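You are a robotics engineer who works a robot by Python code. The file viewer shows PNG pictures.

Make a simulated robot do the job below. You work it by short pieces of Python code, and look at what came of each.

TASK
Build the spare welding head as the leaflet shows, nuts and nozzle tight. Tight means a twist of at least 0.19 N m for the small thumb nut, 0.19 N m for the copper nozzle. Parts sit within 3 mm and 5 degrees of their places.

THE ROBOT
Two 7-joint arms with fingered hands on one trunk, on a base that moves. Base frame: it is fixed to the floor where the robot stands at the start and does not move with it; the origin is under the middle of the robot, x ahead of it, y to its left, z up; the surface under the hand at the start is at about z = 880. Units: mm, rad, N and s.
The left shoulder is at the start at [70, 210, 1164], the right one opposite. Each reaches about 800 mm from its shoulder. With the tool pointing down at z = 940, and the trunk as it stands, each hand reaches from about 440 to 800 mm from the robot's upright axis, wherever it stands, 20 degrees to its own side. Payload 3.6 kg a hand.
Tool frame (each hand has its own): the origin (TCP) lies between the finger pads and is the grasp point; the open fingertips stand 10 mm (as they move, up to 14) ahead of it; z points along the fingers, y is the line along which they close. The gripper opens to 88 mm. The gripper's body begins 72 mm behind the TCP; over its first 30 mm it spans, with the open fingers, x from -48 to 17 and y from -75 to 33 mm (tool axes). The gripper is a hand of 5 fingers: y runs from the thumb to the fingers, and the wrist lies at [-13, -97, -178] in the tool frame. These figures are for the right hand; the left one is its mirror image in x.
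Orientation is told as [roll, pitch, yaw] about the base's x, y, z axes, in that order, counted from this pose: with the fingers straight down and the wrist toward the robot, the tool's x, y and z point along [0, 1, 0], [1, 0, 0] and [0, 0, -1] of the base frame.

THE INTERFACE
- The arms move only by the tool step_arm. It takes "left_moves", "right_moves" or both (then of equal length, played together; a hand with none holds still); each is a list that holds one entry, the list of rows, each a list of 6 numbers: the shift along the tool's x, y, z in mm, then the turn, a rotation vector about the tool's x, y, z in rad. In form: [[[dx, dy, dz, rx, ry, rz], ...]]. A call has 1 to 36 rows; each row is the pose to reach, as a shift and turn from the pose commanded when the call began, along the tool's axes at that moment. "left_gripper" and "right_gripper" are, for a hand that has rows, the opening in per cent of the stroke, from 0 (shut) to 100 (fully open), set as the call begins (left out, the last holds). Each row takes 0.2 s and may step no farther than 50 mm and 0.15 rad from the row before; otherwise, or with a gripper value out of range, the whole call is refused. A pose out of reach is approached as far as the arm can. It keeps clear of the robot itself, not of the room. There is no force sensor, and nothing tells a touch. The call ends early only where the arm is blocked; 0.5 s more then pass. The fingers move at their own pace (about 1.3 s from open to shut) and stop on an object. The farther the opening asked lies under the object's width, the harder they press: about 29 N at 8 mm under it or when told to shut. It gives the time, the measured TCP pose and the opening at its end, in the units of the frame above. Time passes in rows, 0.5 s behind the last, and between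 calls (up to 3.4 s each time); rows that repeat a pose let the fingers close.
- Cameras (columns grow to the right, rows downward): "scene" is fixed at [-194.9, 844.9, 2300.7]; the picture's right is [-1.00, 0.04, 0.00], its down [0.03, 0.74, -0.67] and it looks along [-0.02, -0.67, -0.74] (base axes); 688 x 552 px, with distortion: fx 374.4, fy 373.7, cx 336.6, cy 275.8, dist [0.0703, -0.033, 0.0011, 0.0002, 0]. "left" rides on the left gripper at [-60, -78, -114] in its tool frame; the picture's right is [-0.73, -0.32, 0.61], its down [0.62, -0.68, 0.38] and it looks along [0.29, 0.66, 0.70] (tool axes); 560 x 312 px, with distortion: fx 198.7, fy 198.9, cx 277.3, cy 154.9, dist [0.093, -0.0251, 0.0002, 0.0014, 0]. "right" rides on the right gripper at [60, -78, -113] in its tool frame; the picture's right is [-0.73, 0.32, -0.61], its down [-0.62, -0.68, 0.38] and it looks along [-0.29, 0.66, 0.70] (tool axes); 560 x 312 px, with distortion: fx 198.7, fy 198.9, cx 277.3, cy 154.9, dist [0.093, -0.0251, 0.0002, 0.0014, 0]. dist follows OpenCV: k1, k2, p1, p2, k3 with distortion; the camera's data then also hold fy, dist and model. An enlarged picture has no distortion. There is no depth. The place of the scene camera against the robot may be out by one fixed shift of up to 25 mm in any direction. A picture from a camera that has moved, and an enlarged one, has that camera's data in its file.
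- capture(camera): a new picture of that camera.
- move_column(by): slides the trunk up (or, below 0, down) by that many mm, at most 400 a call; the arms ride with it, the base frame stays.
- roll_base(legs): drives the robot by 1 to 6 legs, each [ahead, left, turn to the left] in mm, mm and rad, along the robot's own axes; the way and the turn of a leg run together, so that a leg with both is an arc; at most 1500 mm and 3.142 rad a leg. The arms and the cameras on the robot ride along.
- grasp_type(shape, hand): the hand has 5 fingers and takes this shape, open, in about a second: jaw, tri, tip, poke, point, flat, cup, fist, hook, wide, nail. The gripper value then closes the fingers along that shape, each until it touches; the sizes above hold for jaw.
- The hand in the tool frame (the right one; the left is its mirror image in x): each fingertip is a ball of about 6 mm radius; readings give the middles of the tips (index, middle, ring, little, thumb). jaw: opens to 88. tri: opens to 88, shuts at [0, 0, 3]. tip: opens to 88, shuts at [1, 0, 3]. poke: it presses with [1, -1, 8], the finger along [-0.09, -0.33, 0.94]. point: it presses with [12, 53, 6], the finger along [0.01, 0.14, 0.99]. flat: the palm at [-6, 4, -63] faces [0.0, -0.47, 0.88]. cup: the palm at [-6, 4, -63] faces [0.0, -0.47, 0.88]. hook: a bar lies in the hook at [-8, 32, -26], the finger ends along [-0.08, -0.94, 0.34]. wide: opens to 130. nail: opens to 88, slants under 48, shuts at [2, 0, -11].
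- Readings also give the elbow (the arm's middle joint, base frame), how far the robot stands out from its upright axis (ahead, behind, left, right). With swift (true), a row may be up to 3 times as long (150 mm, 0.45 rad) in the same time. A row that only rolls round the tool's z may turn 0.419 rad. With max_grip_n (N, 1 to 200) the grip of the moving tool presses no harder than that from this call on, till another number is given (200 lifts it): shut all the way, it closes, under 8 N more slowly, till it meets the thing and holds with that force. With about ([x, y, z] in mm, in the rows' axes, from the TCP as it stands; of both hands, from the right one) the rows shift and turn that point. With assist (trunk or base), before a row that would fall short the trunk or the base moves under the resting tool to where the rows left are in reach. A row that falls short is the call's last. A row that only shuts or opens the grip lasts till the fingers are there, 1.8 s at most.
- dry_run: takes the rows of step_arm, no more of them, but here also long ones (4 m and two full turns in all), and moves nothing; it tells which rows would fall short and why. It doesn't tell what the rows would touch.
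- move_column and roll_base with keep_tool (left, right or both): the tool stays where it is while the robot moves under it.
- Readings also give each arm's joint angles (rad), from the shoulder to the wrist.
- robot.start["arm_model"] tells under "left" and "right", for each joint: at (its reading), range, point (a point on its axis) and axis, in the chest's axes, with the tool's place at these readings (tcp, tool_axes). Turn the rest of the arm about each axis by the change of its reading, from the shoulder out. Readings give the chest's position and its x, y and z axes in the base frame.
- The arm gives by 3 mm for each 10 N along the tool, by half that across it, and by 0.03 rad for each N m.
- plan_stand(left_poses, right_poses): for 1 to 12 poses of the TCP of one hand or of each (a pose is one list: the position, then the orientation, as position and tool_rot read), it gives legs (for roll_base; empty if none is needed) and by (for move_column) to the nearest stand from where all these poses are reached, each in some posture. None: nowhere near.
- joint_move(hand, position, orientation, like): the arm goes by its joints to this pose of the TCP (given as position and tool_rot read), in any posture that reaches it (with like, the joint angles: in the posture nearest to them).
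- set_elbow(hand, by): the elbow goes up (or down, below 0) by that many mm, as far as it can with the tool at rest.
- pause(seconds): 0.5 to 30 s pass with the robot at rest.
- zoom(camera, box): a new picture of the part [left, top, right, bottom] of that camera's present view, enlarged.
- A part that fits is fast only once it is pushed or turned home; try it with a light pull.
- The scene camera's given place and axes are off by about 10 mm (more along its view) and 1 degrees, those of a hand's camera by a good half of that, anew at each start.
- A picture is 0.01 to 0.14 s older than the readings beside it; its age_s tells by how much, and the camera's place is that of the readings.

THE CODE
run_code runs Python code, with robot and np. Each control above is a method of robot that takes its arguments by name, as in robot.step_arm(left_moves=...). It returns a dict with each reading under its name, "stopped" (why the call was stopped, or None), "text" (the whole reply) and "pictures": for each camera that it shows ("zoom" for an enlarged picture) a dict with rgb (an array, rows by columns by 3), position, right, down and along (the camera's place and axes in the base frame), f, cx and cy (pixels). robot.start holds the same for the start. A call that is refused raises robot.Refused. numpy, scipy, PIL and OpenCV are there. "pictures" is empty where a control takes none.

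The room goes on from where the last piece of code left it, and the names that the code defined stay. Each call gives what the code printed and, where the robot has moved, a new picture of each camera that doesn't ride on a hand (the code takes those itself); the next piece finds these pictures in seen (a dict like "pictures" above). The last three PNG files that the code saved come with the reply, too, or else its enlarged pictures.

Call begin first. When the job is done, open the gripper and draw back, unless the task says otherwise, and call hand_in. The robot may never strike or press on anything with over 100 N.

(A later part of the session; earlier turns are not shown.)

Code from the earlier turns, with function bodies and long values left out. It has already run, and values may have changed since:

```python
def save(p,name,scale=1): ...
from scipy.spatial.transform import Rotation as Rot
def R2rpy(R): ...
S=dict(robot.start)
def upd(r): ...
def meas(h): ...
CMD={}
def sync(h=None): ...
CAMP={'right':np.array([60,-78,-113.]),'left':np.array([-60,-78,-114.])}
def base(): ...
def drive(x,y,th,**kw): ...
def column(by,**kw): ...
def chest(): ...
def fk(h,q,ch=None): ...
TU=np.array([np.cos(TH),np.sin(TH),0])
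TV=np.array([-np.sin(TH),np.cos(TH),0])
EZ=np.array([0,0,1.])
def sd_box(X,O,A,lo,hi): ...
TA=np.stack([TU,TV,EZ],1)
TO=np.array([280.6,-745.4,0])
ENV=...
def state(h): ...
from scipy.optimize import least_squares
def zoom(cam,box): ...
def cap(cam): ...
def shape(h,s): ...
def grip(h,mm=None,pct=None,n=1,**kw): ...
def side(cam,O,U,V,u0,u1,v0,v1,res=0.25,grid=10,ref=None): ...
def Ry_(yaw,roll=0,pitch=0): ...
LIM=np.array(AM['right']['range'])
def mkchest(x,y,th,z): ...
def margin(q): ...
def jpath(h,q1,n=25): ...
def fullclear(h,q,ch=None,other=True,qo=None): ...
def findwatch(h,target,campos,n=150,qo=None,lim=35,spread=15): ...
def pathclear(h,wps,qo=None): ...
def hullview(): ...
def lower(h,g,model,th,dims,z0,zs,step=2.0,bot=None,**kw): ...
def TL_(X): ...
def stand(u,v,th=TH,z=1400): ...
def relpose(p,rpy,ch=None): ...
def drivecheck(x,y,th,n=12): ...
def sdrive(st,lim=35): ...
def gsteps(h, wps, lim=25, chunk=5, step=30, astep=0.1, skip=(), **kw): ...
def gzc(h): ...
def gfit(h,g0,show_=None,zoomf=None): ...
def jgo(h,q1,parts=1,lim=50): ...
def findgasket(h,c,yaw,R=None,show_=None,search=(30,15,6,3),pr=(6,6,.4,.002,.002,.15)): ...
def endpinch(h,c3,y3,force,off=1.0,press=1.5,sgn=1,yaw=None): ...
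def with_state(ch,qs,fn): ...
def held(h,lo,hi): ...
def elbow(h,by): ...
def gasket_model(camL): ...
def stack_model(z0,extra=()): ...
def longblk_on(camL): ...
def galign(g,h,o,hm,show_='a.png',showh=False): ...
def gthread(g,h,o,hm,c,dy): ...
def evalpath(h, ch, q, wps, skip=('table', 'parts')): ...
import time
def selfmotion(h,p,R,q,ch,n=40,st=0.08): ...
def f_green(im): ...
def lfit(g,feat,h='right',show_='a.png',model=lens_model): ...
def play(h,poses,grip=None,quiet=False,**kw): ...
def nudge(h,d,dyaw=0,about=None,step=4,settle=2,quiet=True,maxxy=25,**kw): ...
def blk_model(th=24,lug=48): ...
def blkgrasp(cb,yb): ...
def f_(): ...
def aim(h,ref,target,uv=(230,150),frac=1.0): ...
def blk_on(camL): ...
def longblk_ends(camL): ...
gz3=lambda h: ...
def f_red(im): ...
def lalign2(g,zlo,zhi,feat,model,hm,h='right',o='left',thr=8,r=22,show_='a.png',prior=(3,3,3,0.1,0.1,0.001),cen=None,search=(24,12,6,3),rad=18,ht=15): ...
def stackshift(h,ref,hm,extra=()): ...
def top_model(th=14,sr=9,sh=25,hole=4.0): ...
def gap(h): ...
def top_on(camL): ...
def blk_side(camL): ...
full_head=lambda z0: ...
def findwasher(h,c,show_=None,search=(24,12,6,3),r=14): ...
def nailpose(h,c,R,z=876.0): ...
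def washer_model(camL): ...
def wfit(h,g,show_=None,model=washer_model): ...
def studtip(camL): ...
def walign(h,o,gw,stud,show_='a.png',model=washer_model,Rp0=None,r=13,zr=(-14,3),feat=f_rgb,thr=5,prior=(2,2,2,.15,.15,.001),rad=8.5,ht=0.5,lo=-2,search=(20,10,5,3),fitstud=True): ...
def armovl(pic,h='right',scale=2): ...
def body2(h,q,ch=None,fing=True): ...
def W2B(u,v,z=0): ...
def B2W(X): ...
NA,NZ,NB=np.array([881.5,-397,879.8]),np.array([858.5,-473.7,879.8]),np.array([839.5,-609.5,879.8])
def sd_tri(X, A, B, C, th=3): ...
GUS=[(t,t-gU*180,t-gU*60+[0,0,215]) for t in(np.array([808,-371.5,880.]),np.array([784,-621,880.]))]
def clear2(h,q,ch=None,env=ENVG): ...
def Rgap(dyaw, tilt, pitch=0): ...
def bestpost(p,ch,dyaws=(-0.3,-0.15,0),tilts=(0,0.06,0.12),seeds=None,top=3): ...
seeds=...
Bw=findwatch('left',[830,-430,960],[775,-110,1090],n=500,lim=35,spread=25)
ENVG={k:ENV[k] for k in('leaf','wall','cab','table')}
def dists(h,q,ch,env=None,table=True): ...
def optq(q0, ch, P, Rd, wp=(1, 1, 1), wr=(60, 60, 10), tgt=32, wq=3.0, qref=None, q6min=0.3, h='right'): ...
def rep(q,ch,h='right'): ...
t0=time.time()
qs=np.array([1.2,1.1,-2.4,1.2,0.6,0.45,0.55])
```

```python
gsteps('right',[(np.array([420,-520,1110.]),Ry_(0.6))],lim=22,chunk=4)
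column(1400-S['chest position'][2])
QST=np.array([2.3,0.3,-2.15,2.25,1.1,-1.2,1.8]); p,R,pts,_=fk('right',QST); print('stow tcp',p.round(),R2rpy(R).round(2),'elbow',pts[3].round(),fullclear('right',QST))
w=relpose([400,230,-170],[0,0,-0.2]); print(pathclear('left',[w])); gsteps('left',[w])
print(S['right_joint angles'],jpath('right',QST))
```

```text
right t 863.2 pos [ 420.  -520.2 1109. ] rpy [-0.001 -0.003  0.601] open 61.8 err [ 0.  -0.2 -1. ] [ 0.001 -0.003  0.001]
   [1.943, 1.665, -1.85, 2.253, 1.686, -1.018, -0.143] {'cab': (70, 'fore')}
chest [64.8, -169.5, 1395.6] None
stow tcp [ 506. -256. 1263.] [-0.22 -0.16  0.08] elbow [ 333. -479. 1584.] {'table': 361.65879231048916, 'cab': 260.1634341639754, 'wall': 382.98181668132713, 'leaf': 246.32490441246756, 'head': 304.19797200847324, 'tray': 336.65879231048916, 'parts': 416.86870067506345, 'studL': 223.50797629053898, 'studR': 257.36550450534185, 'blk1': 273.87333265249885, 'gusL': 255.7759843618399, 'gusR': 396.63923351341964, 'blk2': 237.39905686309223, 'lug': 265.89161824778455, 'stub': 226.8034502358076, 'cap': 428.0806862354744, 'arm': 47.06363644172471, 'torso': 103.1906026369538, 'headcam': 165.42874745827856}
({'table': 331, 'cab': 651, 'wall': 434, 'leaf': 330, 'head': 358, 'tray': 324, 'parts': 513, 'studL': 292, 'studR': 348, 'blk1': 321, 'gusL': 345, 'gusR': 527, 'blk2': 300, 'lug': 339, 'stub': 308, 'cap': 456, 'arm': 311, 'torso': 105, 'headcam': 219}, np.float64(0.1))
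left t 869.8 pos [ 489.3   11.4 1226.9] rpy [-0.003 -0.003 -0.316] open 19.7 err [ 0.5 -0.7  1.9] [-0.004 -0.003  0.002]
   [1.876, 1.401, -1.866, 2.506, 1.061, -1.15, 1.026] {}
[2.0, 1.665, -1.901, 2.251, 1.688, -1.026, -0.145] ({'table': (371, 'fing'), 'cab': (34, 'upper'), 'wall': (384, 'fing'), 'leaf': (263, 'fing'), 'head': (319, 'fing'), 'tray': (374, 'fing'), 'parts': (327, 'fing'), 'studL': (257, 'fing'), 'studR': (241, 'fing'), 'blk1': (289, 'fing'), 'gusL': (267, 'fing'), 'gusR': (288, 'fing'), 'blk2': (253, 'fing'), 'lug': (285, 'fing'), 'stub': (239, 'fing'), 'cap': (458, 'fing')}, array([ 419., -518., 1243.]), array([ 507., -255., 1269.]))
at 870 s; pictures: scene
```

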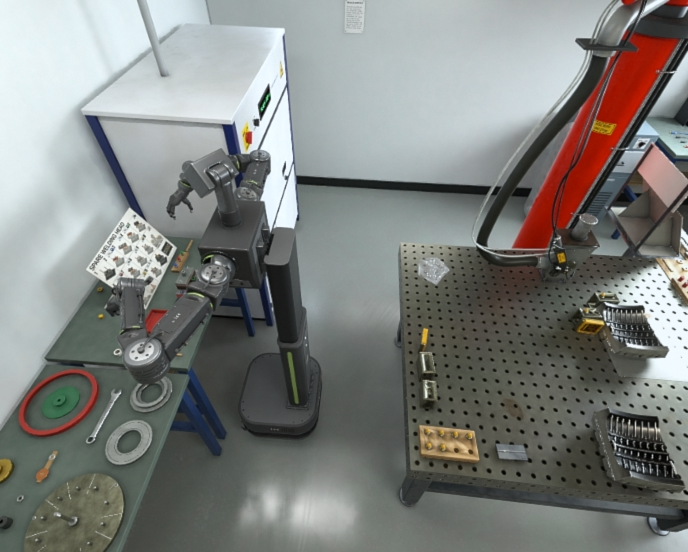

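```python
sdrive(stand(-390,548,-0.115))
print(jpath('right',QST)[0]['cab'],fullclear('right',QST)['arm'])
jgo('right',QST,parts=2)
DS=stand(-33,355,-0.115+0.7,1405); print(DS)
for st in(stand(-390,400,-0.115),stand(-390,400,0.585),DS):
    ch=mkchest(*st[:3],S['chest position'][2])
    print([{k:round(v) for k,v in fullclear(h,S[h+'_joint angles'],ch,other=False).items() if v<110} for h in('left','right')],B2W(fk('right',S['right_joint angles'],ch)[0]).round(),B2W(fk('left',S['left_joint angles'],ch)[0]).round())
```

```text
drive clearance {'r:cab': 70}
base [ -45.4   -156.3     -0.117] None
u,v [-391.  548.    0.] [ -45.2   -156.4     -0.117]
(88, 'upper') 110.11062727890499
   [2.068, 0.998, -1.923, 2.262, 1.377, -1.175, 0.829] wanted [ 2.15  0.98 -2.03  2.25  1.39 -1.11  0.83]
   [2.286, 0.312, -2.124, 2.258, 1.101, -1.227, 1.791] wanted [ 2.3   0.3  -2.15  2.25  1.1  -1.2   1.8 ]
right t 876.5 pos [ 396.4 -242.1 1266.7] rpy [-0.22  -0.154  0.084] open 61.8 err [-0.6  0.4  0.1] [0.    0.001 0.001]
(np.float64(288.55304649738156), np.float64(-388.9582108514625), 0.585, 1405)
[{}, {'torso': 102}] [  49.  368. 1267.] [  -4.  632. 1227.]
[{}, {'torso': 102}] [ -39.  661. 1267.] [-251.  829. 1227.]
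[{}, {'torso': 102}] [ 319.  622. 1267.] [ 107.  790. 1227.]
at 877 s; pictures: scene
```

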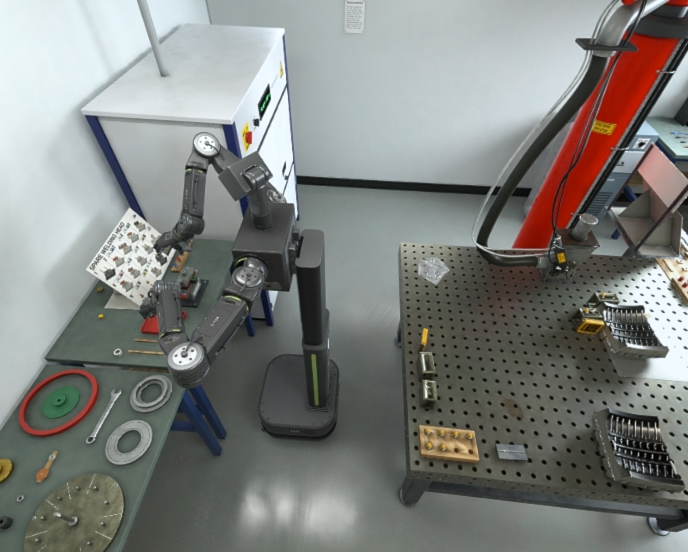

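```python
sdrive(stand(-390,400,0.585))
sdrive(stand(-110,368,0.585))
sc=cap('scene'); z=zoom('scene',[140,190,380,420]); save(z,'a.png',1.6)
print(S['stands out'])
```

```text
drive clearance {}
base [ -62.8   -306.7      0.588] None
u,v [-391.  396.    0.] [ -62.8   -306.7      0.588]
drive clearance {}
base [ 209.9   -365.2      0.599] None
u,v [-114.  370.    0.] [ 209.9   -365.2      0.599]
[506.0, 267.0, 575.0, 352.0]
at 884 s; pictures: scene, a.png
```

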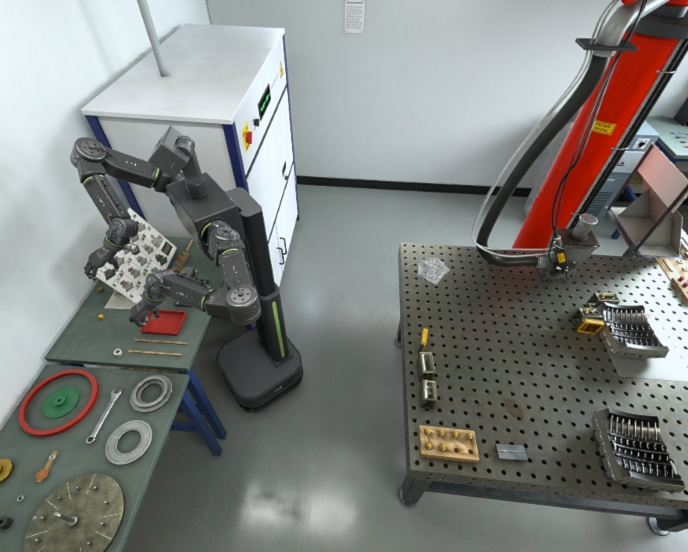

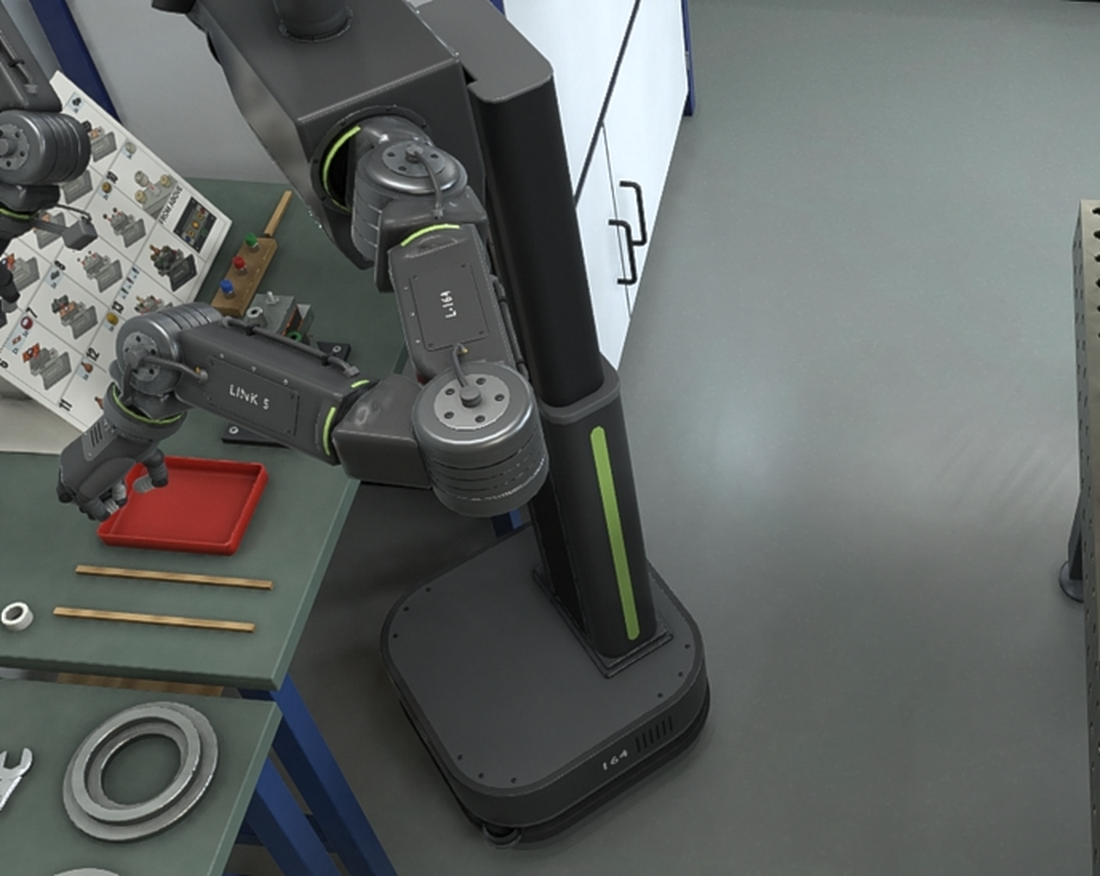

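```python
T2B=lambda u,v,z:TO+TU*u+TV*v+[0,0,z]
Bw=findwatch('left',T2B(-40,300,860),T2B(20,760,1120),n=400,lim=60,spread=25)
for b_ in Bw[:6]: print(round(b_[0],2),b_[1].round(),R2rpy(b_[2]).round(2),'cam',TL_(b_[1]+b_[2]@CAMP['left']),b_[3].round(2),{k:round(v) for k,v in b_[4].items() if v<100},min(pathclear('left',[(b_[1],b_[2])])[0].values()),pathclear('left',[(b_[1],b_[2])])[1])
print(S['left_joint angles'])
```

```text
1.92 [ 276.  -73. 1026.] [0.26 1.27 1.52] cam [   5.  740. 1137.] [ 1.35  1.19 -2.15  2.08  1.79 -1.04  1.37] {} 98 0.0
1.92 [ 264.  -86. 1009.] [0.43 1.19 1.7 ] cam [   0.  721. 1118.] [ 1.31  1.15 -2.17  2.12  1.66 -1.02  1.55] {} 96 0.0
1.92 [ 238.  -74. 1028.] [0.63 1.13 2.11] cam [ -34.  747. 1131.] [ 1.36  1.35 -2.2   2.2   1.67 -1.05  1.68] {} 98 0.6
1.91 [287. -55. 984.] [0.26 1.15 1.53] cam [  13.  747. 1102.] [ 1.29  1.11 -2.16  1.99  1.67 -0.97  1.44] {'table': 84} 84 0.0
1.9 [ 302.  -87. 1000.] [0.3  1.1  1.58] cam [  34.  712. 1119.] [ 1.3   1.05 -2.12  2.1   1.56 -1.01  1.7 ] {'table': 84} 84 0.0
1.9 [ 274.  -45. 1029.] [0.43 1.21 2.12] cam [ -32.  795. 1137.] [ 1.38  1.39 -2.19  2.11  1.81 -0.92  1.6 ] {} 101 0.0
[1.88, 1.407, -1.864, 2.512, 1.065, -1.155, 1.026]
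at 884 s; pictures: none, as the robot has not moved
```

```python
LST=(CMD['left'][0].copy(),CMD['left'][1].copy())
b_=Bw[0]; gsteps('left',[(b_[1],b_[2])],lim=40,chunk=6)
r=cap('left'); save(r,'a.png',2); print(TL_(r['position']))
im,p_=side('left',T2B(0,280,0),TU,EZ,-260,80,680,1020,res=0.4,grid=20,ref=r); im.save('b.png')
```

```text
left t 890.2 pos [ 277.1  -71.3 1027. ] rpy [0.252 1.266 1.514] open 19.7 err [0.9 1.7 1. ] [ 0.003 -0.001  0.001]
   [1.316, 1.197, -2.115, 2.079, 1.778, -1.049, 1.367] {}
[   6.  742. 1138.]
at 890 s; pictures: scene, a.png, b.png
```

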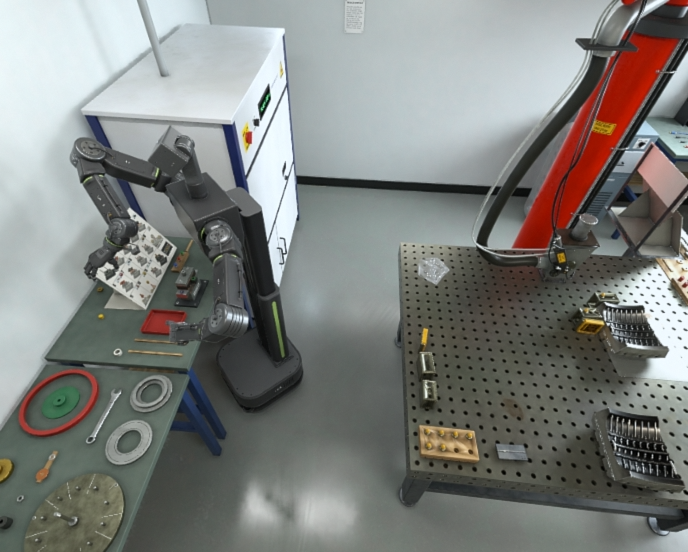

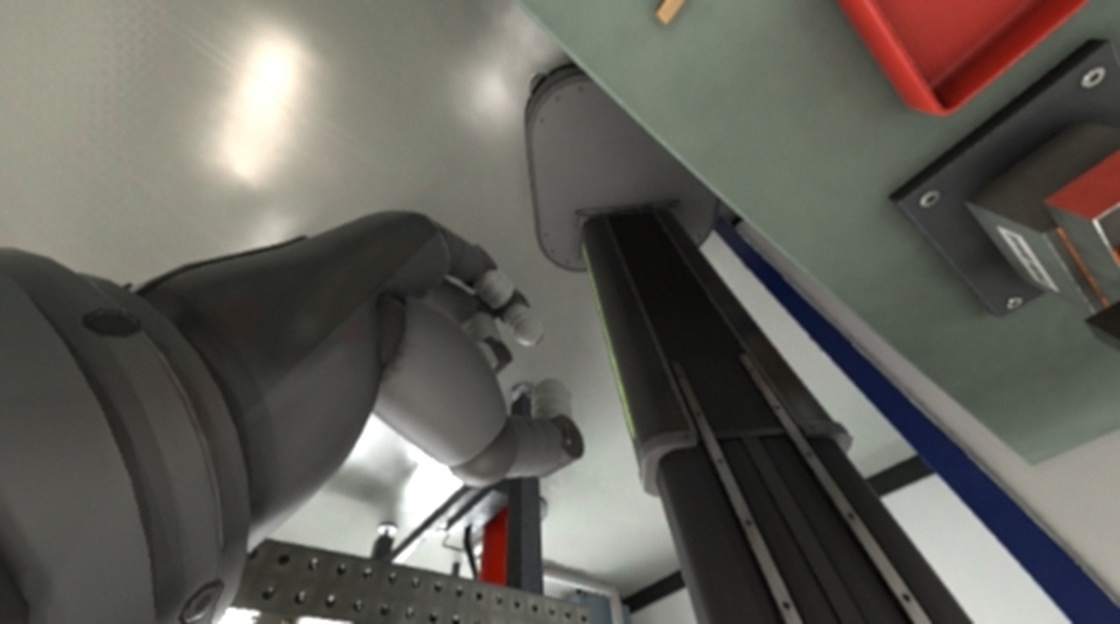

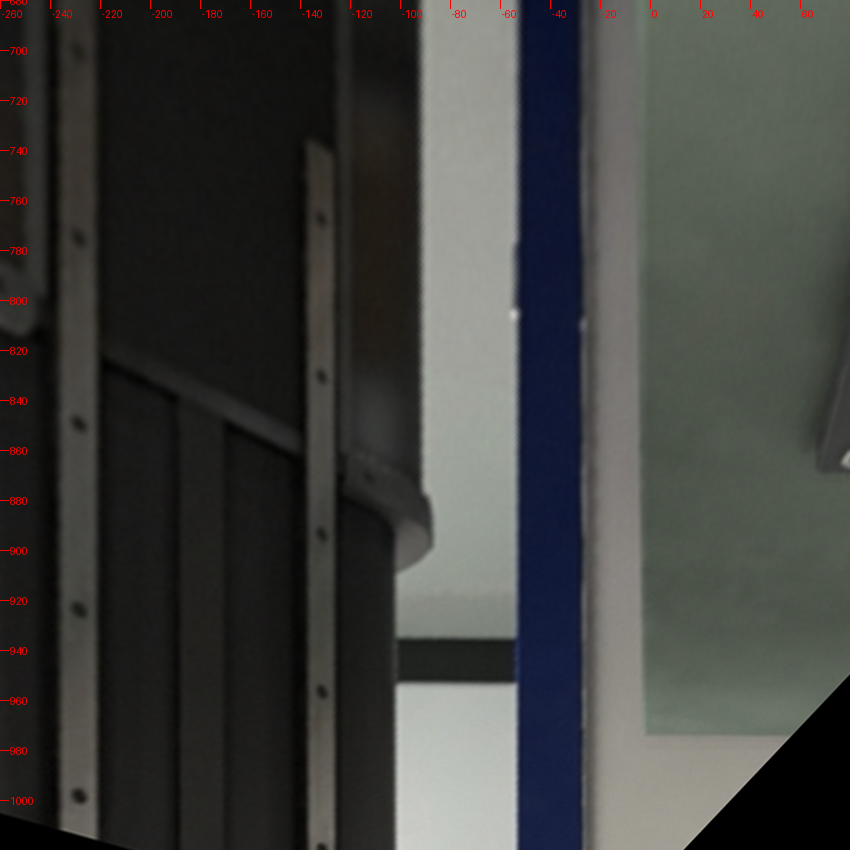

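```python
st=stand(-59,358,0.599); drive(*st[:3],keep_tool='left'); upd(robot.pause(seconds=0.8)); sync(); print(TL_([*base()[:2],0]),base()); state('left')
r=cap('left'); print(TL_(r['position']))
im,p_=side('left',T2B(0,250,0),TU,EZ,-100,40,780,960,res=0.2,grid=10,ref=r); im.save('b.png'); save(r,'a.png',2)
```

```text
base [ 261.8   -385.1      0.602] None
[-60. 356.   0.] [ 261.7   -385.1      0.602]
left q [1.299, 1.375, -2.138, 2.119, 1.73, -1.082, 1.248] elbow [99.0, 117.1, 1362.6] {'table': (127, 'fing'), 'cab': (556, 'upper'), 'wall': (587, 'cam'), 'leaf': (412, 'cam'), 'head': (294, 'fing'), 'tray': (179, 'fing'), 'parts': (475, 'fing'), 'studL': (308, 'fing'), 'studR': (377, 'fing'), 'blk1': (271, 'fing'), 'gusL': (435, 'cam'), 'gusR': (633, 'cam'), 'blk2': (289, 'fing'), 'lug': (312, 'fing'), 'stub': (333, 'fing'), 'cap': (507, 'cam')}
[   8.  741. 1139.]
at 893 s; pictures: scene, b.png, a.png
```

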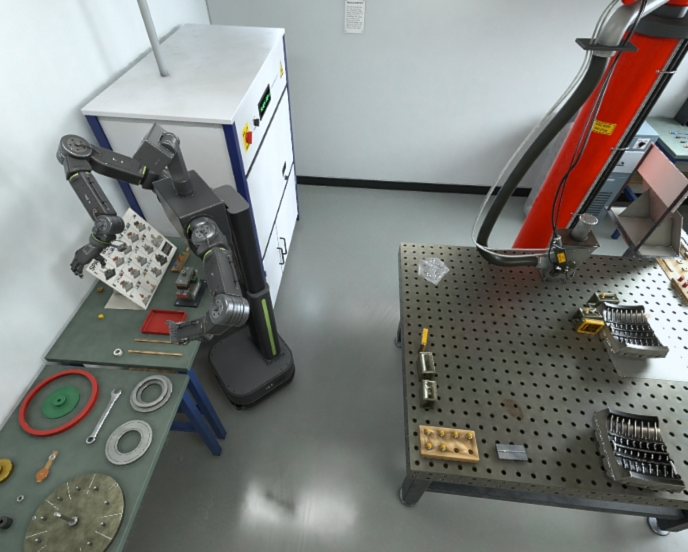

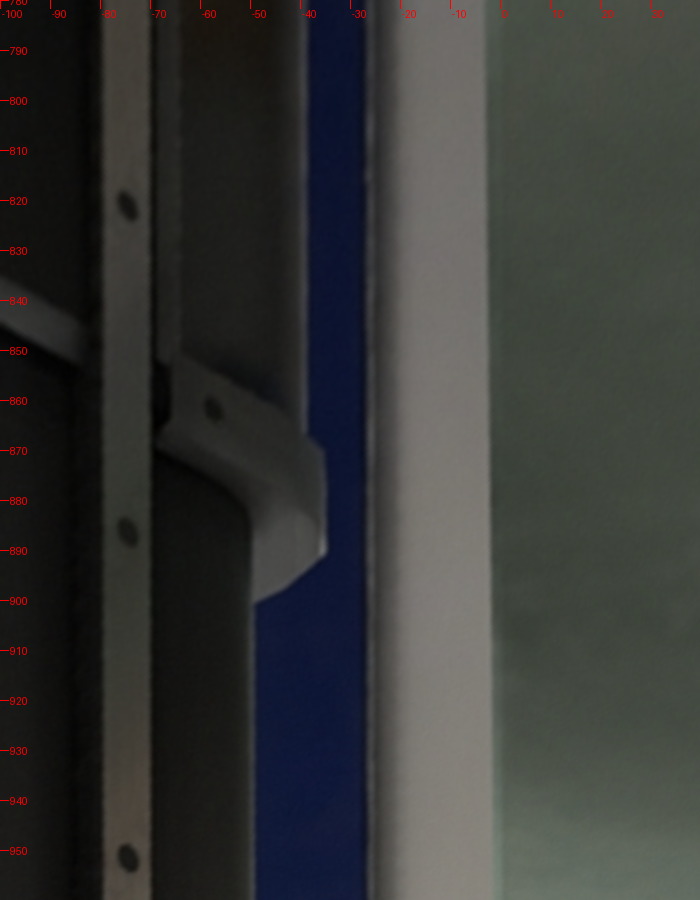

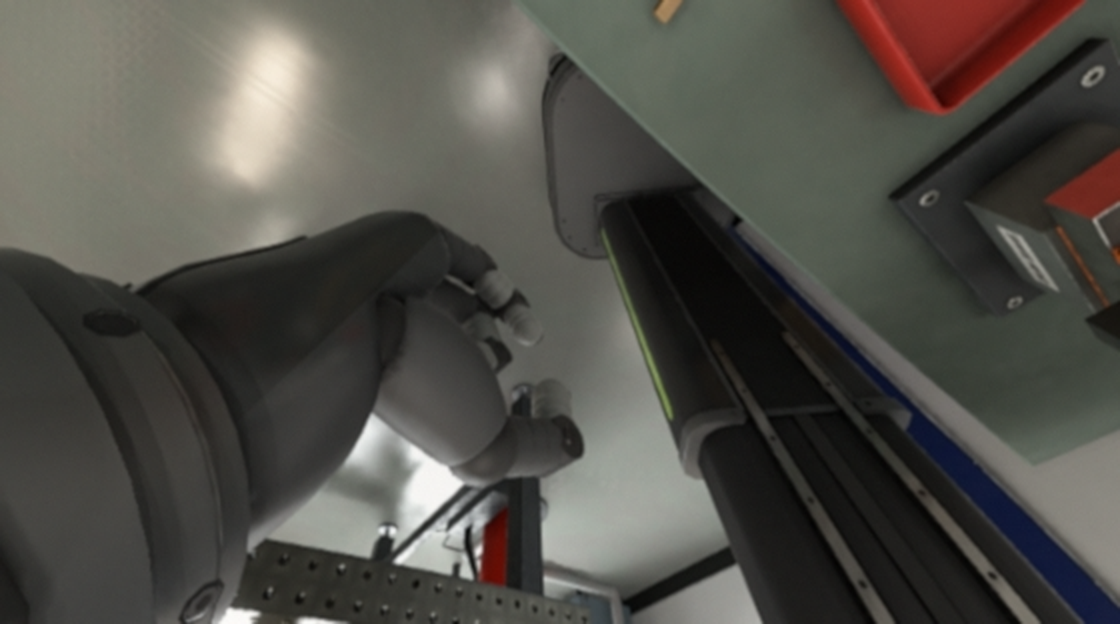

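```python
st=stand(-46,358,0.602); drive(*st[:3]); upd(robot.pause(seconds=0.8)); sync(); print(TL_([*base()[:2],0]),base(),S['chest position'],S['trunk travel left (down, up)'])
gsteps('left',[relpose([400,260,-170],[0,0,-0.4])],lim=40,chunk=6)
qo=np.array([1.0,1.28,-2.4,1.1,0.6,0.7,0.5])
for cp in(W2B(470,700,1250),W2B(430,720,1150)):
    Bw=findwatch('left',W2B(520,300,1020),cp,n=500,lim=35,spread=25,qo=qo)
    Bw.sort(key=lambda b:-(B2W(b[1]+b[2]@CAMP['left'])[0]+100*min(margin(b[3]),0.2)))
    for b_ in Bw[:5]: print(round(b_[0],2),B2W(b_[1]).round(),R2rpy(b_[2]).round(2),'cam',B2W(b_[1]+b_[2]@CAMP['left']).round(),b_[3].round(2),{k:round(v) for k,v in b_[4].items() if v<80})
```

```text
base [ 272.5   -386.6      0.597] None
[-49. 355.   0.] [ 272.4   -386.6      0.597] [280.7, -381.2, 1398.9] [-935.0, 5.0]
left t 900.4 pos [ 463.3   59.8 1226.3] rpy [-0.001  0.005  0.201] open 19.7 err [-1.2  1.2 -1.4] [0.    0.004 0.003]
   [1.688, 1.539, -1.662, 2.419, 1.26, -1.026, 0.572] {}
1.07 [ 474.  642. 1097.] [-0.76  0.75  0.46] cam [ 474.  684. 1249.] [ 1.28 -0.21 -1.46  0.35  1.87 -1.11  0.75] {}
0.79 [ 444.  594. 1142.] [-1.24  1.41  0.36] cam [ 474.  712. 1242.] [ 1.25 -0.03 -1.47  0.68  2.18 -1.25  1.41] {'leaf': 56}
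1.04 [ 461.  627. 1118.] [-1.    0.94  0.33] cam [ 470.  704. 1256.] [ 1.27 -0.19 -1.45  0.34  2.06 -1.22  0.8 ] {'leaf': 76}
0.06 [ 434.  598. 1151.] [0.97 1.14 2.78] cam [ 486.  721. 1235.] [ 1.41 -0.1  -1.73  0.62  2.34 -1.41  1.96] {'leaf': 57}
0.19 [ 433.  603. 1153.] [0.89 1.33 2.57] cam [ 485.  723. 1243.] [ 1.37 -0.09 -1.65  0.59  2.31 -1.41  1.71] {'leaf': 65}
1.47 [ 432.  636. 1037.] [-1.42  1.25  0.28] cam [ 434.  752. 1143.] [ 1.06 -0.06 -1.43  0.41  2.21 -1.12  1.01] {}
0.52 [ 385.  600. 1066.] [0.92 1.27 2.61] cam [ 441.  719. 1154.] [ 1.17  0.06 -1.54  0.81  2.07 -1.32  1.78] {'leaf': 58}
0.69 [ 394.  622. 1050.] [-0.9   1.26  0.47] cam [ 439.  716. 1169.] [ 1.15 -0.07 -1.53  0.48  2.1  -1.32  0.99] {'leaf': 78}
0.74 [ 390.  612. 1084.] [1.17 1.36 2.87] cam [ 437.  739. 1165.] [ 1.18  0.09 -1.53  0.8   2.17 -1.31  1.7 ] {'leaf': 72}
-0.04 [ 381.  582. 1107.] [1.38 1.11 3.08] cam [ 446.  714. 1166.] [ 1.26  0.03 -1.68  0.79  2.36 -1.41  1.9 ] {'leaf': 47}
at 900 s; pictures: scene
```

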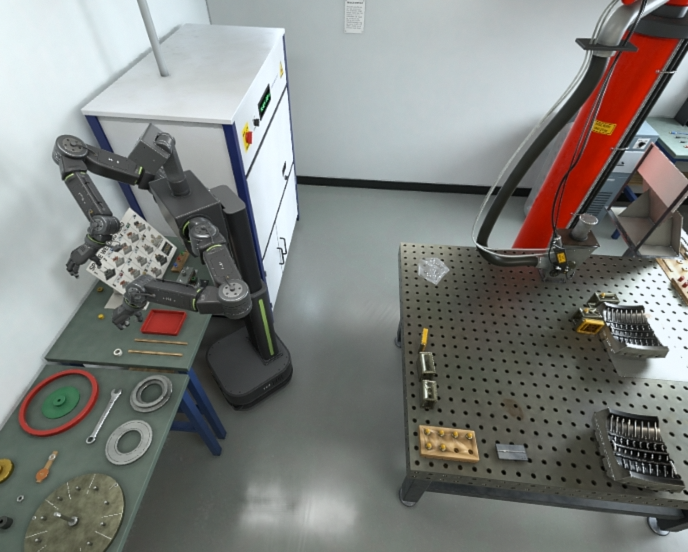

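```python
column(4); ch=chest(); print(ch[0])
ENVG={k:ENV[k] for k in('leaf','wall','cab','head','blk1','blk2')}
ENVG['plugs']=(np.array([558,-580,0.]),TA,[-22,-75,880],[22,75,925]); ENVG['torso']=(ch[0],ch[1],[-40,-140,-170],[160,140,90])
def dists(h,q,ch,env=None):
    b=body2(h,q,ch); X=np.array([x[1] for x in b]); r=np.array([x[2] for x in b]); env=env or ENVG; nu=np.array([x[0]!='upper' for x in b])
    D=[(sd_box(X,*env[k])-r)[nu if k=='torso' else slice(None)] for k in env]+[sd_tri(X,*g_)-r for g_ in GUS]
    return np.array([d.min() for d in D])
def clear2(h,q,ch=None):
    b=body2(h,q,ch); X=np.array([x[1] for x in b]); r=np.array([x[2] for x in b]); res={}; up=np.array([x[0]=='upper' for x in b])
    for k,e in ENVG.items():
        d=sd_box(X,*e)-r+(1e3*up if k=='torso' else 0); i=d.argmin(); res[k]=(round(float(d[i]),1),b[i][0])
    for k,g_ in zip(('gL','gR'),GUS):
        d=sd_tri(X,*g_)-r; i=d.argmin(); res[k]=(round(float(d[i]),1),b[i][0])
    return res
q=optq(qs,ch,W2B(520,140,930),Rgap(0,0),wp=(1,1,8),wr=(100,25,10),wq=0.3); qc=q.copy(); print(rep(q,ch))
print('up')
UP=[qc]
for u,v,z in[(520,140,980),(515,140,1030),(510,140,1080),(505,140,1130),(500,140,1185),(450,140,1200),(380,140,1190),(310,150,1150),(250,160,1100),(190,170,1040),(140,180,980),(120,190,930),(120,190,891)]:
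    q=optq(q,ch,W2B(u,v,z),Rgap(0,0),wp=(1,1,2),wr=(60,25,15),wq=6,tgt=38); UP.append(q); print(rep(q,ch))
print('along'); q=qc; AL=[qc]
for u,v,z in[(530,175,925),(536,208,925),(536,250,925),(537,300,930),(537,346,935),(545,385,925),(550,425,925)]:
    q=optq(q,ch,W2B(u,v,z),Rgap(0,0),wp=(3,3,3),wr=(200,25,10),wq=3); AL.append(q); print(rep(q,ch))
```

```text
chest [279.0, -381.6, 1402.7] None
[ 279.  -381.6 1402.7]
tcp [520. 140. 930.] rv [-0.   -0.    0.02] q [ 1.18  1.41 -2.44  1.17  0.27  0.77  0.7 ] el [ 380.   62. 1358.] {'leaf': (37.8, 'fore'), 'wall': (29.7, 'wrist'), 'cab': (34.6, 'wrist'), 'gR': (39.1, 'fing')}
up
tcp [519. 146. 977.] rv [-0.03  0.03 -0.06] q [ 1.43  1.56 -2.44  1.26 -0.12  0.84  0.95] el [ 358.   34. 1379.] {'leaf': (34.3, 'cam'), 'wall': (18.1, 'wrist'), 'cab': (14.5, 'elbow')}
tcp [ 510.  149. 1024.] rv [-0.12  0.13 -0.05] q [ 1.09  1.65 -1.98  1.29 -0.22  1.02  1.11] el [ 344.   20. 1392.] {'leaf': (33.0, 'cam'), 'wall': (9.0, 'wrist'), 'cab': (0.6, 'elbow')}
tcp [ 510.  140. 1080.] rv [ 0.03  0.01 -0.02] q [-0.09  1.96 -1.04  1.6   0.15  0.77  0.89] el [ 353.   48. 1496.] {'leaf': (34.1, 'thumb'), 'wall': (34.1, 'wrist'), 'cab': (28.3, 'elbow')}
tcp [ 505.  140. 1130.] rv [ 0.    0.01 -0.01] q [-0.05  2.11 -1.09  1.67  0.23  0.85  0.86] el [ 340.   58. 1537.] {'leaf': (36.6, 'fing'), 'wall': (38.8, 'wrist'), 'cab': (34.8, 'elbow')}
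tcp [ 500.  140. 1185.] rv [ 0.    0.   -0.01] q [ 0.01  2.26 -1.12  1.74  0.26  0.92  0.89] el [ 318.   69. 1578.] {'cab': (35.4, 'wrist')}
tcp [ 450.  140. 1200.] rv [ 0.    0.02 -0.02] q [ 0.1   2.38 -1.23  1.93  0.27  0.89  0.82] el [ 288.   71. 1606.] {'cab': (36.3, 'wrist')}
tcp [ 380.  140. 1190.] rv [-0.01  0.05 -0.06] q [ 0.23  2.44 -1.4   2.13  0.17  0.82  0.77] el [ 254.   57. 1615.] {'cab': (36.9, 'wrist')}
tcp [ 310.  150. 1150.] rv [ 0.01  0.05 -0.06] q [ 0.23  2.41 -1.57  2.34  0.26  0.62  0.5 ] el [ 255.   51. 1608.] {'cab': (33.2, 'elbow')}
tcp [ 250.  160. 1100.] rv [-0.    0.13 -0.15] q [ 0.1   2.22 -1.64  2.39  0.42  0.5   0.16] el [ 301.   44. 1565.] {'cab': (31.7, 'elbow')}
tcp [ 190.  170. 1040.] rv [-0.01  0.2  -0.23] q [-0.32  1.94 -1.43  2.35  0.91  0.44 -0.43] el [ 361.   50. 1482.] {'cab': (30.2, 'elbow')}
tcp [142. 179. 981.] rv [ 0.01  0.24 -0.37] q [-1.03  1.71 -0.74  2.26  1.17  0.29 -0.78] el [ 368.   43. 1398.] {'cab': (23.6, 'elbow')}
tcp [120. 190. 930.] rv [-0.01 -0.01  0.08] q [ 0.32  1.27 -2.37  2.14  1.79  1.01 -1.3 ] el [ 343.   46. 1293.] {'cab': (27.3, 'elbow')}
tcp [120. 190. 891.] rv [ 0. -0.  0.] q [ 0.33  1.18 -2.35  2.01  1.82  0.94 -1.27] el [ 343.   62. 1268.] {}
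along
tcp [530. 175. 925.] rv [-0.   -0.01  0.05] q [ 1.22  1.37 -2.44  1.2   0.29  0.68  0.74] el [ 389.   74. 1356.] {'leaf': (22.4, 'fore'), 'wall': (24.1, 'wrist')}
tcp [536. 208. 925.] rv [ 0.   -0.03  0.04] q [ 1.27  1.34 -2.44  1.25  0.27  0.59  0.78] el [ 395.   83. 1356.] {'leaf': (19.1, 'fore'), 'wall': (20.4, 'wrist')}
tcp [536. 250. 925.] rv [-0.   -0.15 -0.18] q [ 1.32  1.29 -2.44  1.32  0.2   0.53  0.63] el [ 404.   97. 1357.] {'leaf': (22.4, 'fore'), 'wall': (20.6, 'wrist'), 'gR': (22.5, 'cam')}
tcp [537. 300. 930.] rv [ 0.   -0.25 -0.38] q [ 1.38  1.22 -2.44  1.38  0.07  0.45  0.6 ] el [ 415.  117. 1359.] {'leaf': (30.4, 'fore'), 'wall': (18.5, 'wrist'), 'gR': (18.2, 'cam')}
tcp [537. 346. 935.] rv [-0.   -0.07  0.01] q [ 1.39  1.16 -2.41  1.43  0.18  0.29  0.96] el [ 422.  135. 1358.] {'leaf': (30.1, 'fore'), 'wall': (24.1, 'fing')}
tcp [545. 385. 925.] rv [-0.   -0.15 -0.08] q [ 1.35  1.05 -2.38  1.37  0.29  0.26  0.81] el [ 431.  166. 1346.] {'leaf': (32.0, 'fore'), 'wall': (21.2, 'wrist')}
tcp [550. 425. 925.] rv [-0.   -0.19 -0.12] q [ 1.35  0.96 -2.37  1.33  0.29  0.23  0.81] el [ 437.  194. 1342.] {'leaf': (36.0, 'fore'), 'wall': (19.1, 'wrist')}
at 901 s; pictures: scene
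```

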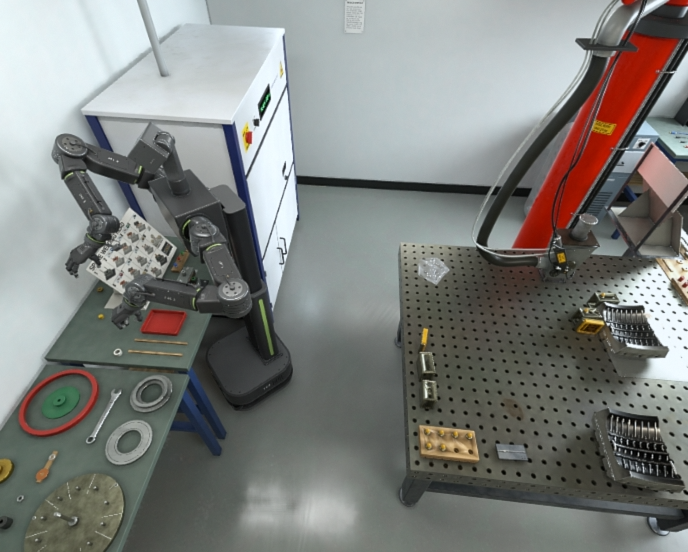

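```python
def optq(q0,ch,P,Rd,wp=(1,1,1),wr=(60,60,10),tgt=32,wq=3.0,qref=None,q6min=0.25,h='right',q2max=1.45,mg=0.11):
    qref=q0 if qref is None else qref
    def res(q):
        p,R,_,_=fk(h,q,ch); e=B2W(p)-B2W(P); rv=Rot.from_matrix(Rd.T@R).as_rotvec(); d=dists(h,q,ch)
        m=np.minimum(q-LIM[:,0],LIM[:,1]-q)
        return np.r_[e*np.array(wp),rv*np.array(wr),np.maximum(0,tgt-d)**2/40,np.maximum(0,mg-m)*150,max(0,q6min-q[5])*60,max(0,q[1]-q2max)*150,(q-qref)*wq]
    return least_squares(res,np.clip(q0,LIM[:,0]+.01,LIM[:,1]-.01),bounds=(LIM[:,0],LIM[:,1]),x_scale=0.1,max_nfev=30).x
for v in(430,520,600):
    q=AL[-1]; print('v',v)
    if v>430:
        for vv in np.arange(470,v+1,40): q=optq(q,ch,W2B(540,vv,935),Rgap(0,0),wp=(.3,3,1),wr=(25,15,8),wq=3); print('  ',rep(q,ch))
    for z in(970,1000,1030,1060,1090,1130,1170,1200):
        q=optq(q,ch,W2B(535,v,z),Rgap(0,0),wp=(.05,.3,2),wr=(12,12,5),wq=4,tgt=34); print('  ',rep(q,ch))
```

```text
v 430
   tcp [533. 430. 970.] rv [-0.12 -0.11 -0.05] q [ 1.45  1.09 -2.37  1.49  0.32  0.25  0.84] el [ 432.  160. 1364.] {'leaf': (28.4, 'cam'), 'wall': (28.2, 'wrist')}
   tcp [ 543.  430. 1000.] rv [-0.19 -0.22 -0.13] q [ 1.48  1.18 -2.31  1.56  0.26  0.25  0.73] el [ 425.  135. 1372.] {'leaf': (27.0, 'cam'), 'wall': (27.2, 'wrist')}
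   tcp [ 551.  430. 1030.] rv [-0.25 -0.33 -0.2 ] q [ 1.5   1.26 -2.25  1.61  0.2   0.28  0.64] el [ 415.  114. 1377.] {'leaf': (26.1, 'cam'), 'wall': (26.3, 'wrist')}
   tcp [ 558.  430. 1060.] rv [-0.31 -0.44 -0.27] q [ 1.51  1.33 -2.2   1.66  0.15  0.3   0.55] el [ 406.   95. 1382.] {'leaf': (25.7, 'cam'), 'wall': (26.1, 'wrist')}
   tcp [ 563.  430. 1090.] rv [-0.36 -0.52 -0.33] q [ 1.54  1.4  -2.15  1.71  0.06  0.33  0.54] el [ 396.   80. 1386.] {'leaf': (24.7, 'cam'), 'wall': (24.8, 'wrist')}
   tcp [ 563.  436. 1130.] rv [-0.45 -0.52 -0.28] q [ 1.57  1.46 -2.1   1.75  0.07  0.37  0.59] el [ 386.   65. 1389.] {'leaf': (25.4, 'cam'), 'wall': (24.0, 'wrist')}
   tcp [ 551.  452. 1170.] rv [-0.58 -0.31 -0.12] q [ 1.64  1.48 -2.09  1.79  0.11  0.41  0.86] el [ 382.   60. 1393.] {'wall': (23.4, 'wrist')}
   tcp [ 546.  462. 1200.] rv [-0.64 -0.21 -0.05] q [ 1.7   1.5  -2.09  1.81  0.09  0.43  1.03] el [ 380.   57. 1396.] {'wall': (22.1, 'wrist'), 'cab': (37.7, 'elbow')}
v 520
   tcp [536. 470. 935.] rv [-0.06 -0.07  0.01] q [ 1.42  0.86 -2.46  1.33  0.66  0.24  0.73] el [ 443.  226. 1348.] {'leaf': (36.7, 'fore'), 'wall': (24.6, 'wrist')}
   tcp [538. 510. 935.] rv [-0.06 -0.17 -0.14] q [ 1.41  0.75 -2.46  1.26  0.63  0.24  0.66] el [ 443.  259. 1344.] {'leaf': (38.3, 'fore'), 'wall': (24.0, 'wrist'), 'gL': (24.7, 'cam')}
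   tcp [526. 518. 970.] rv [-0.12 -0.16 -0.19] q [ 1.5   0.81 -2.46  1.38  0.54  0.25  0.7 ] el [ 446.  242. 1366.] {'leaf': (34.1, 'cam'), 'wall': (27.9, 'wrist'), 'gL': (27.5, 'cam')}
   tcp [ 531.  520. 1000.] rv [-0.17 -0.21 -0.22] q [ 1.57  0.87 -2.46  1.46  0.57  0.25  0.61] el [ 447.  225. 1382.] {'leaf': (27.1, 'cam'), 'wall': (27.0, 'wrist'), 'gL': (38.0, 'cam')}
   tcp [ 539.  520. 1030.] rv [-0.23 -0.32 -0.31] q [ 1.63  0.95 -2.44  1.53  0.56  0.25  0.45] el [ 445.  204. 1393.] {'leaf': (26.3, 'cam'), 'wall': (26.4, 'wrist')}
   tcp [ 547.  520. 1060.] rv [-0.29 -0.43 -0.37] q [ 1.68  1.02 -2.42  1.59  0.57  0.25  0.3 ] el [ 441.  182. 1401.] {'leaf': (25.7, 'cam'), 'wall': (26.0, 'wrist')}
   tcp [ 544.  521. 1090.] rv [-0.26 -0.48 -0.47] q [ 1.8   1.04 -2.46  1.65  0.15  0.24  0.64] el [ 439.  175. 1421.] {'leaf': (25.2, 'cam'), 'wall': (24.9, 'wrist')}
   tcp [ 523.  520. 1130.] rv [-0.36 -0.09 -0.06] q [ 1.89  1.13 -2.46  1.74  0.13  0.25  1.21] el [ 430.  148. 1429.] {'wall': (29.9, 'wrist')}
   tcp [ 516.  521. 1170.] rv [-0.35 -0.06 -0.09] q [ 2.01  1.17 -2.46  1.79 -0.26  0.31  1.65] el [ 423.  135. 1442.] {'wall': (29.3, 'wrist')}
   tcp [ 502.  520. 1200.] rv [-0.15 -0.05 -0.23] q [ 2.15  1.08 -2.46  1.78 -0.71  0.53  2.12] el [ 425.  153. 1472.] {'wall': (29.0, 'wrist')}
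v 600
   tcp [536. 470. 935.] rv [-0.06 -0.07  0.01] q [ 1.42  0.86 -2.46  1.33  0.66  0.24  0.73] el [ 443.  226. 1348.] {'leaf': (36.7, 'fore'), 'wall': (24.6, 'wrist')}
   tcp [538. 510. 935.] rv [-0.06 -0.17 -0.14] q [ 1.41  0.75 -2.46  1.26  0.63  0.24  0.66] el [ 443.  259. 1344.] {'leaf': (38.3, 'fore'), 'wall': (24.0, 'wrist'), 'gL': (24.7, 'cam')}
   tcp [536. 550. 935.] rv [-0.03 -0.02  0.06] q [ 1.41  0.63 -2.46  1.16  0.43  0.21  1.2 ] el [ 438.  296. 1340.] {'wall': (21.5, 'wrist'), 'gL': (23.6, 'cam')}
   tcp [536. 590. 935.] rv [-0.04 -0.08 -0.02] q [ 1.39  0.52 -2.46  1.05  0.41  0.23  1.2 ] el [ 430.  328. 1331.] {'leaf': (37.6, 'fore'), 'wall': (24.0, 'wrist')}
   tcp [522. 600. 970.] rv [-0.08 -0.08 -0.11] q [ 1.48  0.56 -2.46  1.18  0.38  0.25  1.16] el [ 438.  319. 1358.] {'leaf': (28.7, 'cam'), 'wall': (28.1, 'wrist')}
   tcp [ 527.  600. 1000.] rv [-0.11 -0.21 -0.29] q [ 1.56  0.61 -2.46  1.27  0.31  0.25  1.01] el [ 443.  305. 1379.] {'leaf': (27.0, 'cam'), 'wall': (26.8, 'wrist')}
   tcp [ 531.  600. 1030.] rv [-0.16 -0.33 -0.43] q [ 1.63  0.67 -2.44  1.36  0.25  0.25  0.86] el [ 446.  288. 1396.] {'leaf': (26.2, 'cam'), 'wall': (26.2, 'wrist')}
   tcp [ 535.  600. 1060.] rv [-0.13 -0.41 -0.54] q [ 1.72  0.69 -2.46  1.42 -0.02  0.25  1.02] el [ 447.  281. 1418.] {'leaf': (25.8, 'cam'), 'wall': (25.6, 'wrist')}
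   tcp [ 511.  600. 1090.] rv [-0.16 -0.02 -0.1 ] q [ 1.79  0.74 -2.46  1.5  -0.04  0.25  1.63] el [ 447.  266. 1434.] {'leaf': (28.4, 'cam'), 'wall': (28.6, 'wrist')}
   tcp [ 513.  600. 1130.] rv [-0.18 -0.03 -0.09] q [ 1.89  0.78 -2.46  1.57 -0.24  0.25  1.85] el [ 444.  249. 1455.] {'wall': (29.7, 'wrist')}
   tcp [ 508.  600. 1170.] rv [-0.12 -0.03 -0.14] q [ 2.    0.78 -2.46  1.59 -0.49  0.37  2.12] el [ 439.  247. 1480.] {'wall': (29.5, 'wrist')}
   tcp [ 512.  600. 1200.] rv [-0.06 -0.03 -0.11] q [ 2.08  0.75 -2.46  1.59 -0.65  0.46  2.35] el [ 433.  250. 1500.] {'wall': (29.8, 'wrist')}
at 901 s; pictures: none, as the robot has not moved
```

```python
q=AL[-1]; q=optq(q,ch,W2B(540,460,935),Rgap(0,0),wp=(.3,3,1),wr=(25,15,8),wq=3); LIFT=[q]; print(rep(q,ch))
for z in(960,985,1010,1035,1060,1085,1110,1135,1160,1185,1210):
    q=optq(q,ch,W2B(535,480,z),Rgap(0,0),wp=(.05,.15,2),wr=(12,12,5),wq=9,tgt=34,mg=0.13); LIFT.append(q); print(rep(q,ch))
def qpathclear(h,Q,n=6):
    w={}
    for a,b in zip(Q[:-1],Q[1:]):
        for t in np.linspace(0,1,n):
            for k,v in clear2(h,a+(b-a)*t,chest()).items():
                if v[0]<w.get(k,(1e9,))[0]: w[k]=v
    return {k:v for k,v in w.items() if v[0]<70}
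print(qpathclear('right',LIFT))
q0=np.array(S['right_joint angles']); print(qpathclear('right',[q0,LIFT[-1]],n=30))
for t in np.linspace(0,1,6): qq=q0+(LIFT[-1]-q0)*t; print(B2W(fk('right',qq)[0]).round(),round(fullclear('right',qq)['arm']))
```

```text
tcp [536. 460. 935.] rv [-0.05 -0.07  0.01] q [ 1.42  0.88 -2.46  1.35  0.62  0.24  0.75] el [ 442.  218. 1350.] {'leaf': (36.5, 'fore'), 'wall': (24.5, 'wrist')}
tcp [527. 481. 960.] rv [-0.12 -0.05 -0.01] q [ 1.46  0.91 -2.44  1.41  0.61  0.25  0.75] el [ 443.  212. 1360.] {'leaf': (29.6, 'cam'), 'wall': (28.8, 'wrist')}
tcp [534. 481. 985.] rv [-0.16 -0.14 -0.09] q [ 1.52  0.97 -2.43  1.48  0.57  0.25  0.66] el [ 442.  196. 1372.] {'leaf': (27.1, 'cam'), 'wall': (26.9, 'wrist')}
tcp [ 540.  481. 1010.] rv [-0.21 -0.24 -0.18] q [ 1.57  1.03 -2.41  1.54  0.51  0.25  0.56] el [ 439.  178. 1381.] {'leaf': (26.3, 'cam'), 'wall': (26.2, 'wrist')}
tcp [ 547.  481. 1035.] rv [-0.25 -0.34 -0.25] q [ 1.6   1.1  -2.38  1.59  0.46  0.25  0.46] el [ 435.  160. 1388.] {'leaf': (25.9, 'cam'), 'wall': (26.0, 'wrist')}
tcp [ 554.  481. 1060.] rv [-0.29 -0.43 -0.3 ] q [ 1.64  1.16 -2.36  1.64  0.43  0.25  0.38] el [ 429.  143. 1393.] {'leaf': (25.5, 'cam'), 'wall': (25.8, 'wrist')}
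tcp [ 562.  482. 1085.] rv [-0.34 -0.51 -0.31] q [ 1.66  1.22 -2.31  1.67  0.42  0.24  0.32] el [ 423.  127. 1395.] {'leaf': (25.3, 'cam'), 'wall': (25.3, 'wrist')}
tcp [ 563.  486. 1110.] rv [-0.39 -0.51 -0.3 ] q [ 1.68  1.26 -2.28  1.7   0.36  0.26  0.39] el [ 418.  116. 1398.] {'leaf': (24.5, 'cam'), 'wall': (24.1, 'wrist')}
tcp [ 556.  487. 1135.] rv [-0.46 -0.42 -0.21] q [ 1.71  1.31 -2.25  1.74  0.29  0.29  0.58] el [ 411.  103. 1400.] {'leaf': (25.1, 'cam'), 'wall': (25.2, 'fing')}
tcp [ 536.  484. 1160.] rv [-0.53 -0.21  0.  ] q [ 1.82  1.38 -2.31  1.84  0.36  0.25  0.81] el [ 399.   83. 1404.] {'leaf': (39.1, 'cam'), 'wall': (30.7, 'fing')}
tcp [ 533.  485. 1185.] rv [-0.58 -0.15  0.06] q [ 1.93  1.42 -2.37  1.88  0.32  0.25  0.94] el [ 393.   74. 1408.] {'wall': (30.4, 'fing')}
tcp [ 533.  487. 1210.] rv [-0.62 -0.14  0.07] q [ 2.04  1.44 -2.42  1.9   0.25  0.25  1.05] el [ 389.   68. 1411.] {'wall': (30.1, 'fing')}
{'leaf': (23.0, 'cam'), 'wall': (24.1, 'wrist'), 'cab': (48.0, 'elbow'), 'gL': (42.5, 'cam')}
{'wall': (30.1, 'fing'), 'cab': (48.0, 'elbow')}
[ 305.  633. 1271.] 160
[ 352.  655. 1278.] 217
[ 410.  652. 1283.] 291
[ 468.  621. 1275.] 311
[ 512.  564. 1251.] 311
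[ 533.  487. 1210.] 311
at 901 s; pictures: none, as the robot has not moved
```

```python
shape('right','tri'); grip('right',40,max_grip_n=200)
QTOP=optq(LIFT[-1],ch,W2B(505,495,1235),Rgap(0,0),wp=(1,.3,2),wr=(12,12,5),wq=9,tgt=45,mg=0.13); print(rep(QTOP,ch))
def jq(h,q,quiet=False):
    p,R,_,_=fk(h,q)
    r=upd(robot.joint_move(hand=h,position=[float(v) for v in p],orientation=[float(v) for v in R2rpy(R)],like=[float(v) for v in q]))
    if r['stopped']: print('STOPPED',r['stopped']); sync(h); raise RuntimeError('stopped')
    CMD[h]=(p,R); qm=np.array(S[h+'_joint angles']); m,M=meas(h)
    if not quiet: print('t',S['t'],'tcp',B2W(m).round(),'err',(m-p).round(1),'dq',(qm-q).round(2),'chest',S['chest position'][2],{k:v for k,v in clear2(h,qm).items() if v[0]<40})
    return qm
qm=jq('right',q0+(QTOP-q0)*0.5); qm=jq('right',QTOP); print(S['text'][-700:])
best=[]
for cp in(W2B(460,780,1270),W2B(450,760,1200)):
    Bw=findwatch('left',W2B(520,330,1030),cp,n=500,lim=45,spread=20,qo=LIFT[8])
    best+=[b for b in Bw if B2W(b[1])[1]>690]
best.sort(key=lambda b:-(B2W(b[1]+b[2]@CAMP['left'])[0]+200*min(margin(b[3]),0.2)))
for b_ in best[:6]: print(round(b_[0],2),B2W(b_[1]).round(),R2rpy(b_[2]).round(2),'cam',B2W(b_[1]+b_[2]@CAMP['left']).round(),b_[3].round(2),{k:round(v) for k,v in b_[4].items() if v<100})
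```

```text
right tri None 87.6 [[7.8, 49.1, 2.2], [-8.0, 50.2, 3.0], [-20.7, -5.5, -41.6], [-30.9, -9.2, -47.0], [1.4, -49.7, 1.3]]
right opening 39.7 [[7.3, 26.2, 2.7], [-7.4, 26.0, 3.2], [0.4, -25.6, 2.5]]
tcp [ 505.  498. 1235.] rv [-0.66 -0.08 -0.01] q [ 2.11  1.45 -2.44  1.95  0.12  0.31  1.2 ] el [ 386.   65. 1413.] {}
t 905.4 tcp [ 430.  645. 1297.] err [ 0.3  0.6 -0.6] dq [ 0.   -0.    0.    0.01 -0.   -0.02  0.01] chest 1403.7 {}
t 907.8 tcp [ 507.  498. 1236.] err [0.8 0.3 0.3] dq [-0.03  0.01  0.05  0.01 -0.07 -0.01  0.06] chest 1402.7 {}
int angles: [1.751, 1.538, -1.726, 2.416, 1.262, -1.023, 0.572]
left_elbow: [75.5, 104.1, 1405.1]
right_position: [848.6, -318.3, 1236.0]
right_tool_rot: [-0.097, -0.661, 1.485]
right_opening: 39.8
right_shape: tri
right_fingertips: [[7.3, 26.2, 2.7], [-7.7, 25.7, 3.3], [-20.9, -6.3, -46.1], [-29.7, -7.3, -51.8], [0.4, -25.6, 2.5]]
right_joint angles: [2.075, 1.461, -2.391, 1.967, 0.059, 0.302, 1.265]
right_elbow: [672.0, -736.9, 1410.6]
trunk travel left (down, up): [-939.0, 1.0]
robot x, y, heading: [272.4, -386.6, 0.597]
stands out: [540.0, 267.0, 582.0, 579.0]
chest position: [281.1, -382.8, 1402.7]
chest axes: [[0.8262, 0.5634, -0.0018], [-0.5634, 0.8262, 0.0001], [0.0016, 0.0009, 1.0]]
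1.29 [ 469.  691. 1150.] [-1.18  0.82  0.3 ] cam [ 449.  774. 1284.] [ 1.3  -0.07 -1.44  0.34  2.23 -1.16  0.67] {'wall': 93}
0.93 [ 436.  702. 1125.] [-0.82  0.61  0.15] cam [ 425.  743. 1277.] [ 1.34 -0.11 -1.52  0.29  2.1  -1.25  0.28] {}
0.3 [ 411.  692. 1147.] [-0.29  1.34  1.28] cam [ 454.  793. 1261.] [ 1.4   0.02 -1.73  0.52  2.34 -1.41  1.3 ] {}
at 908 s; pictures: scene
```

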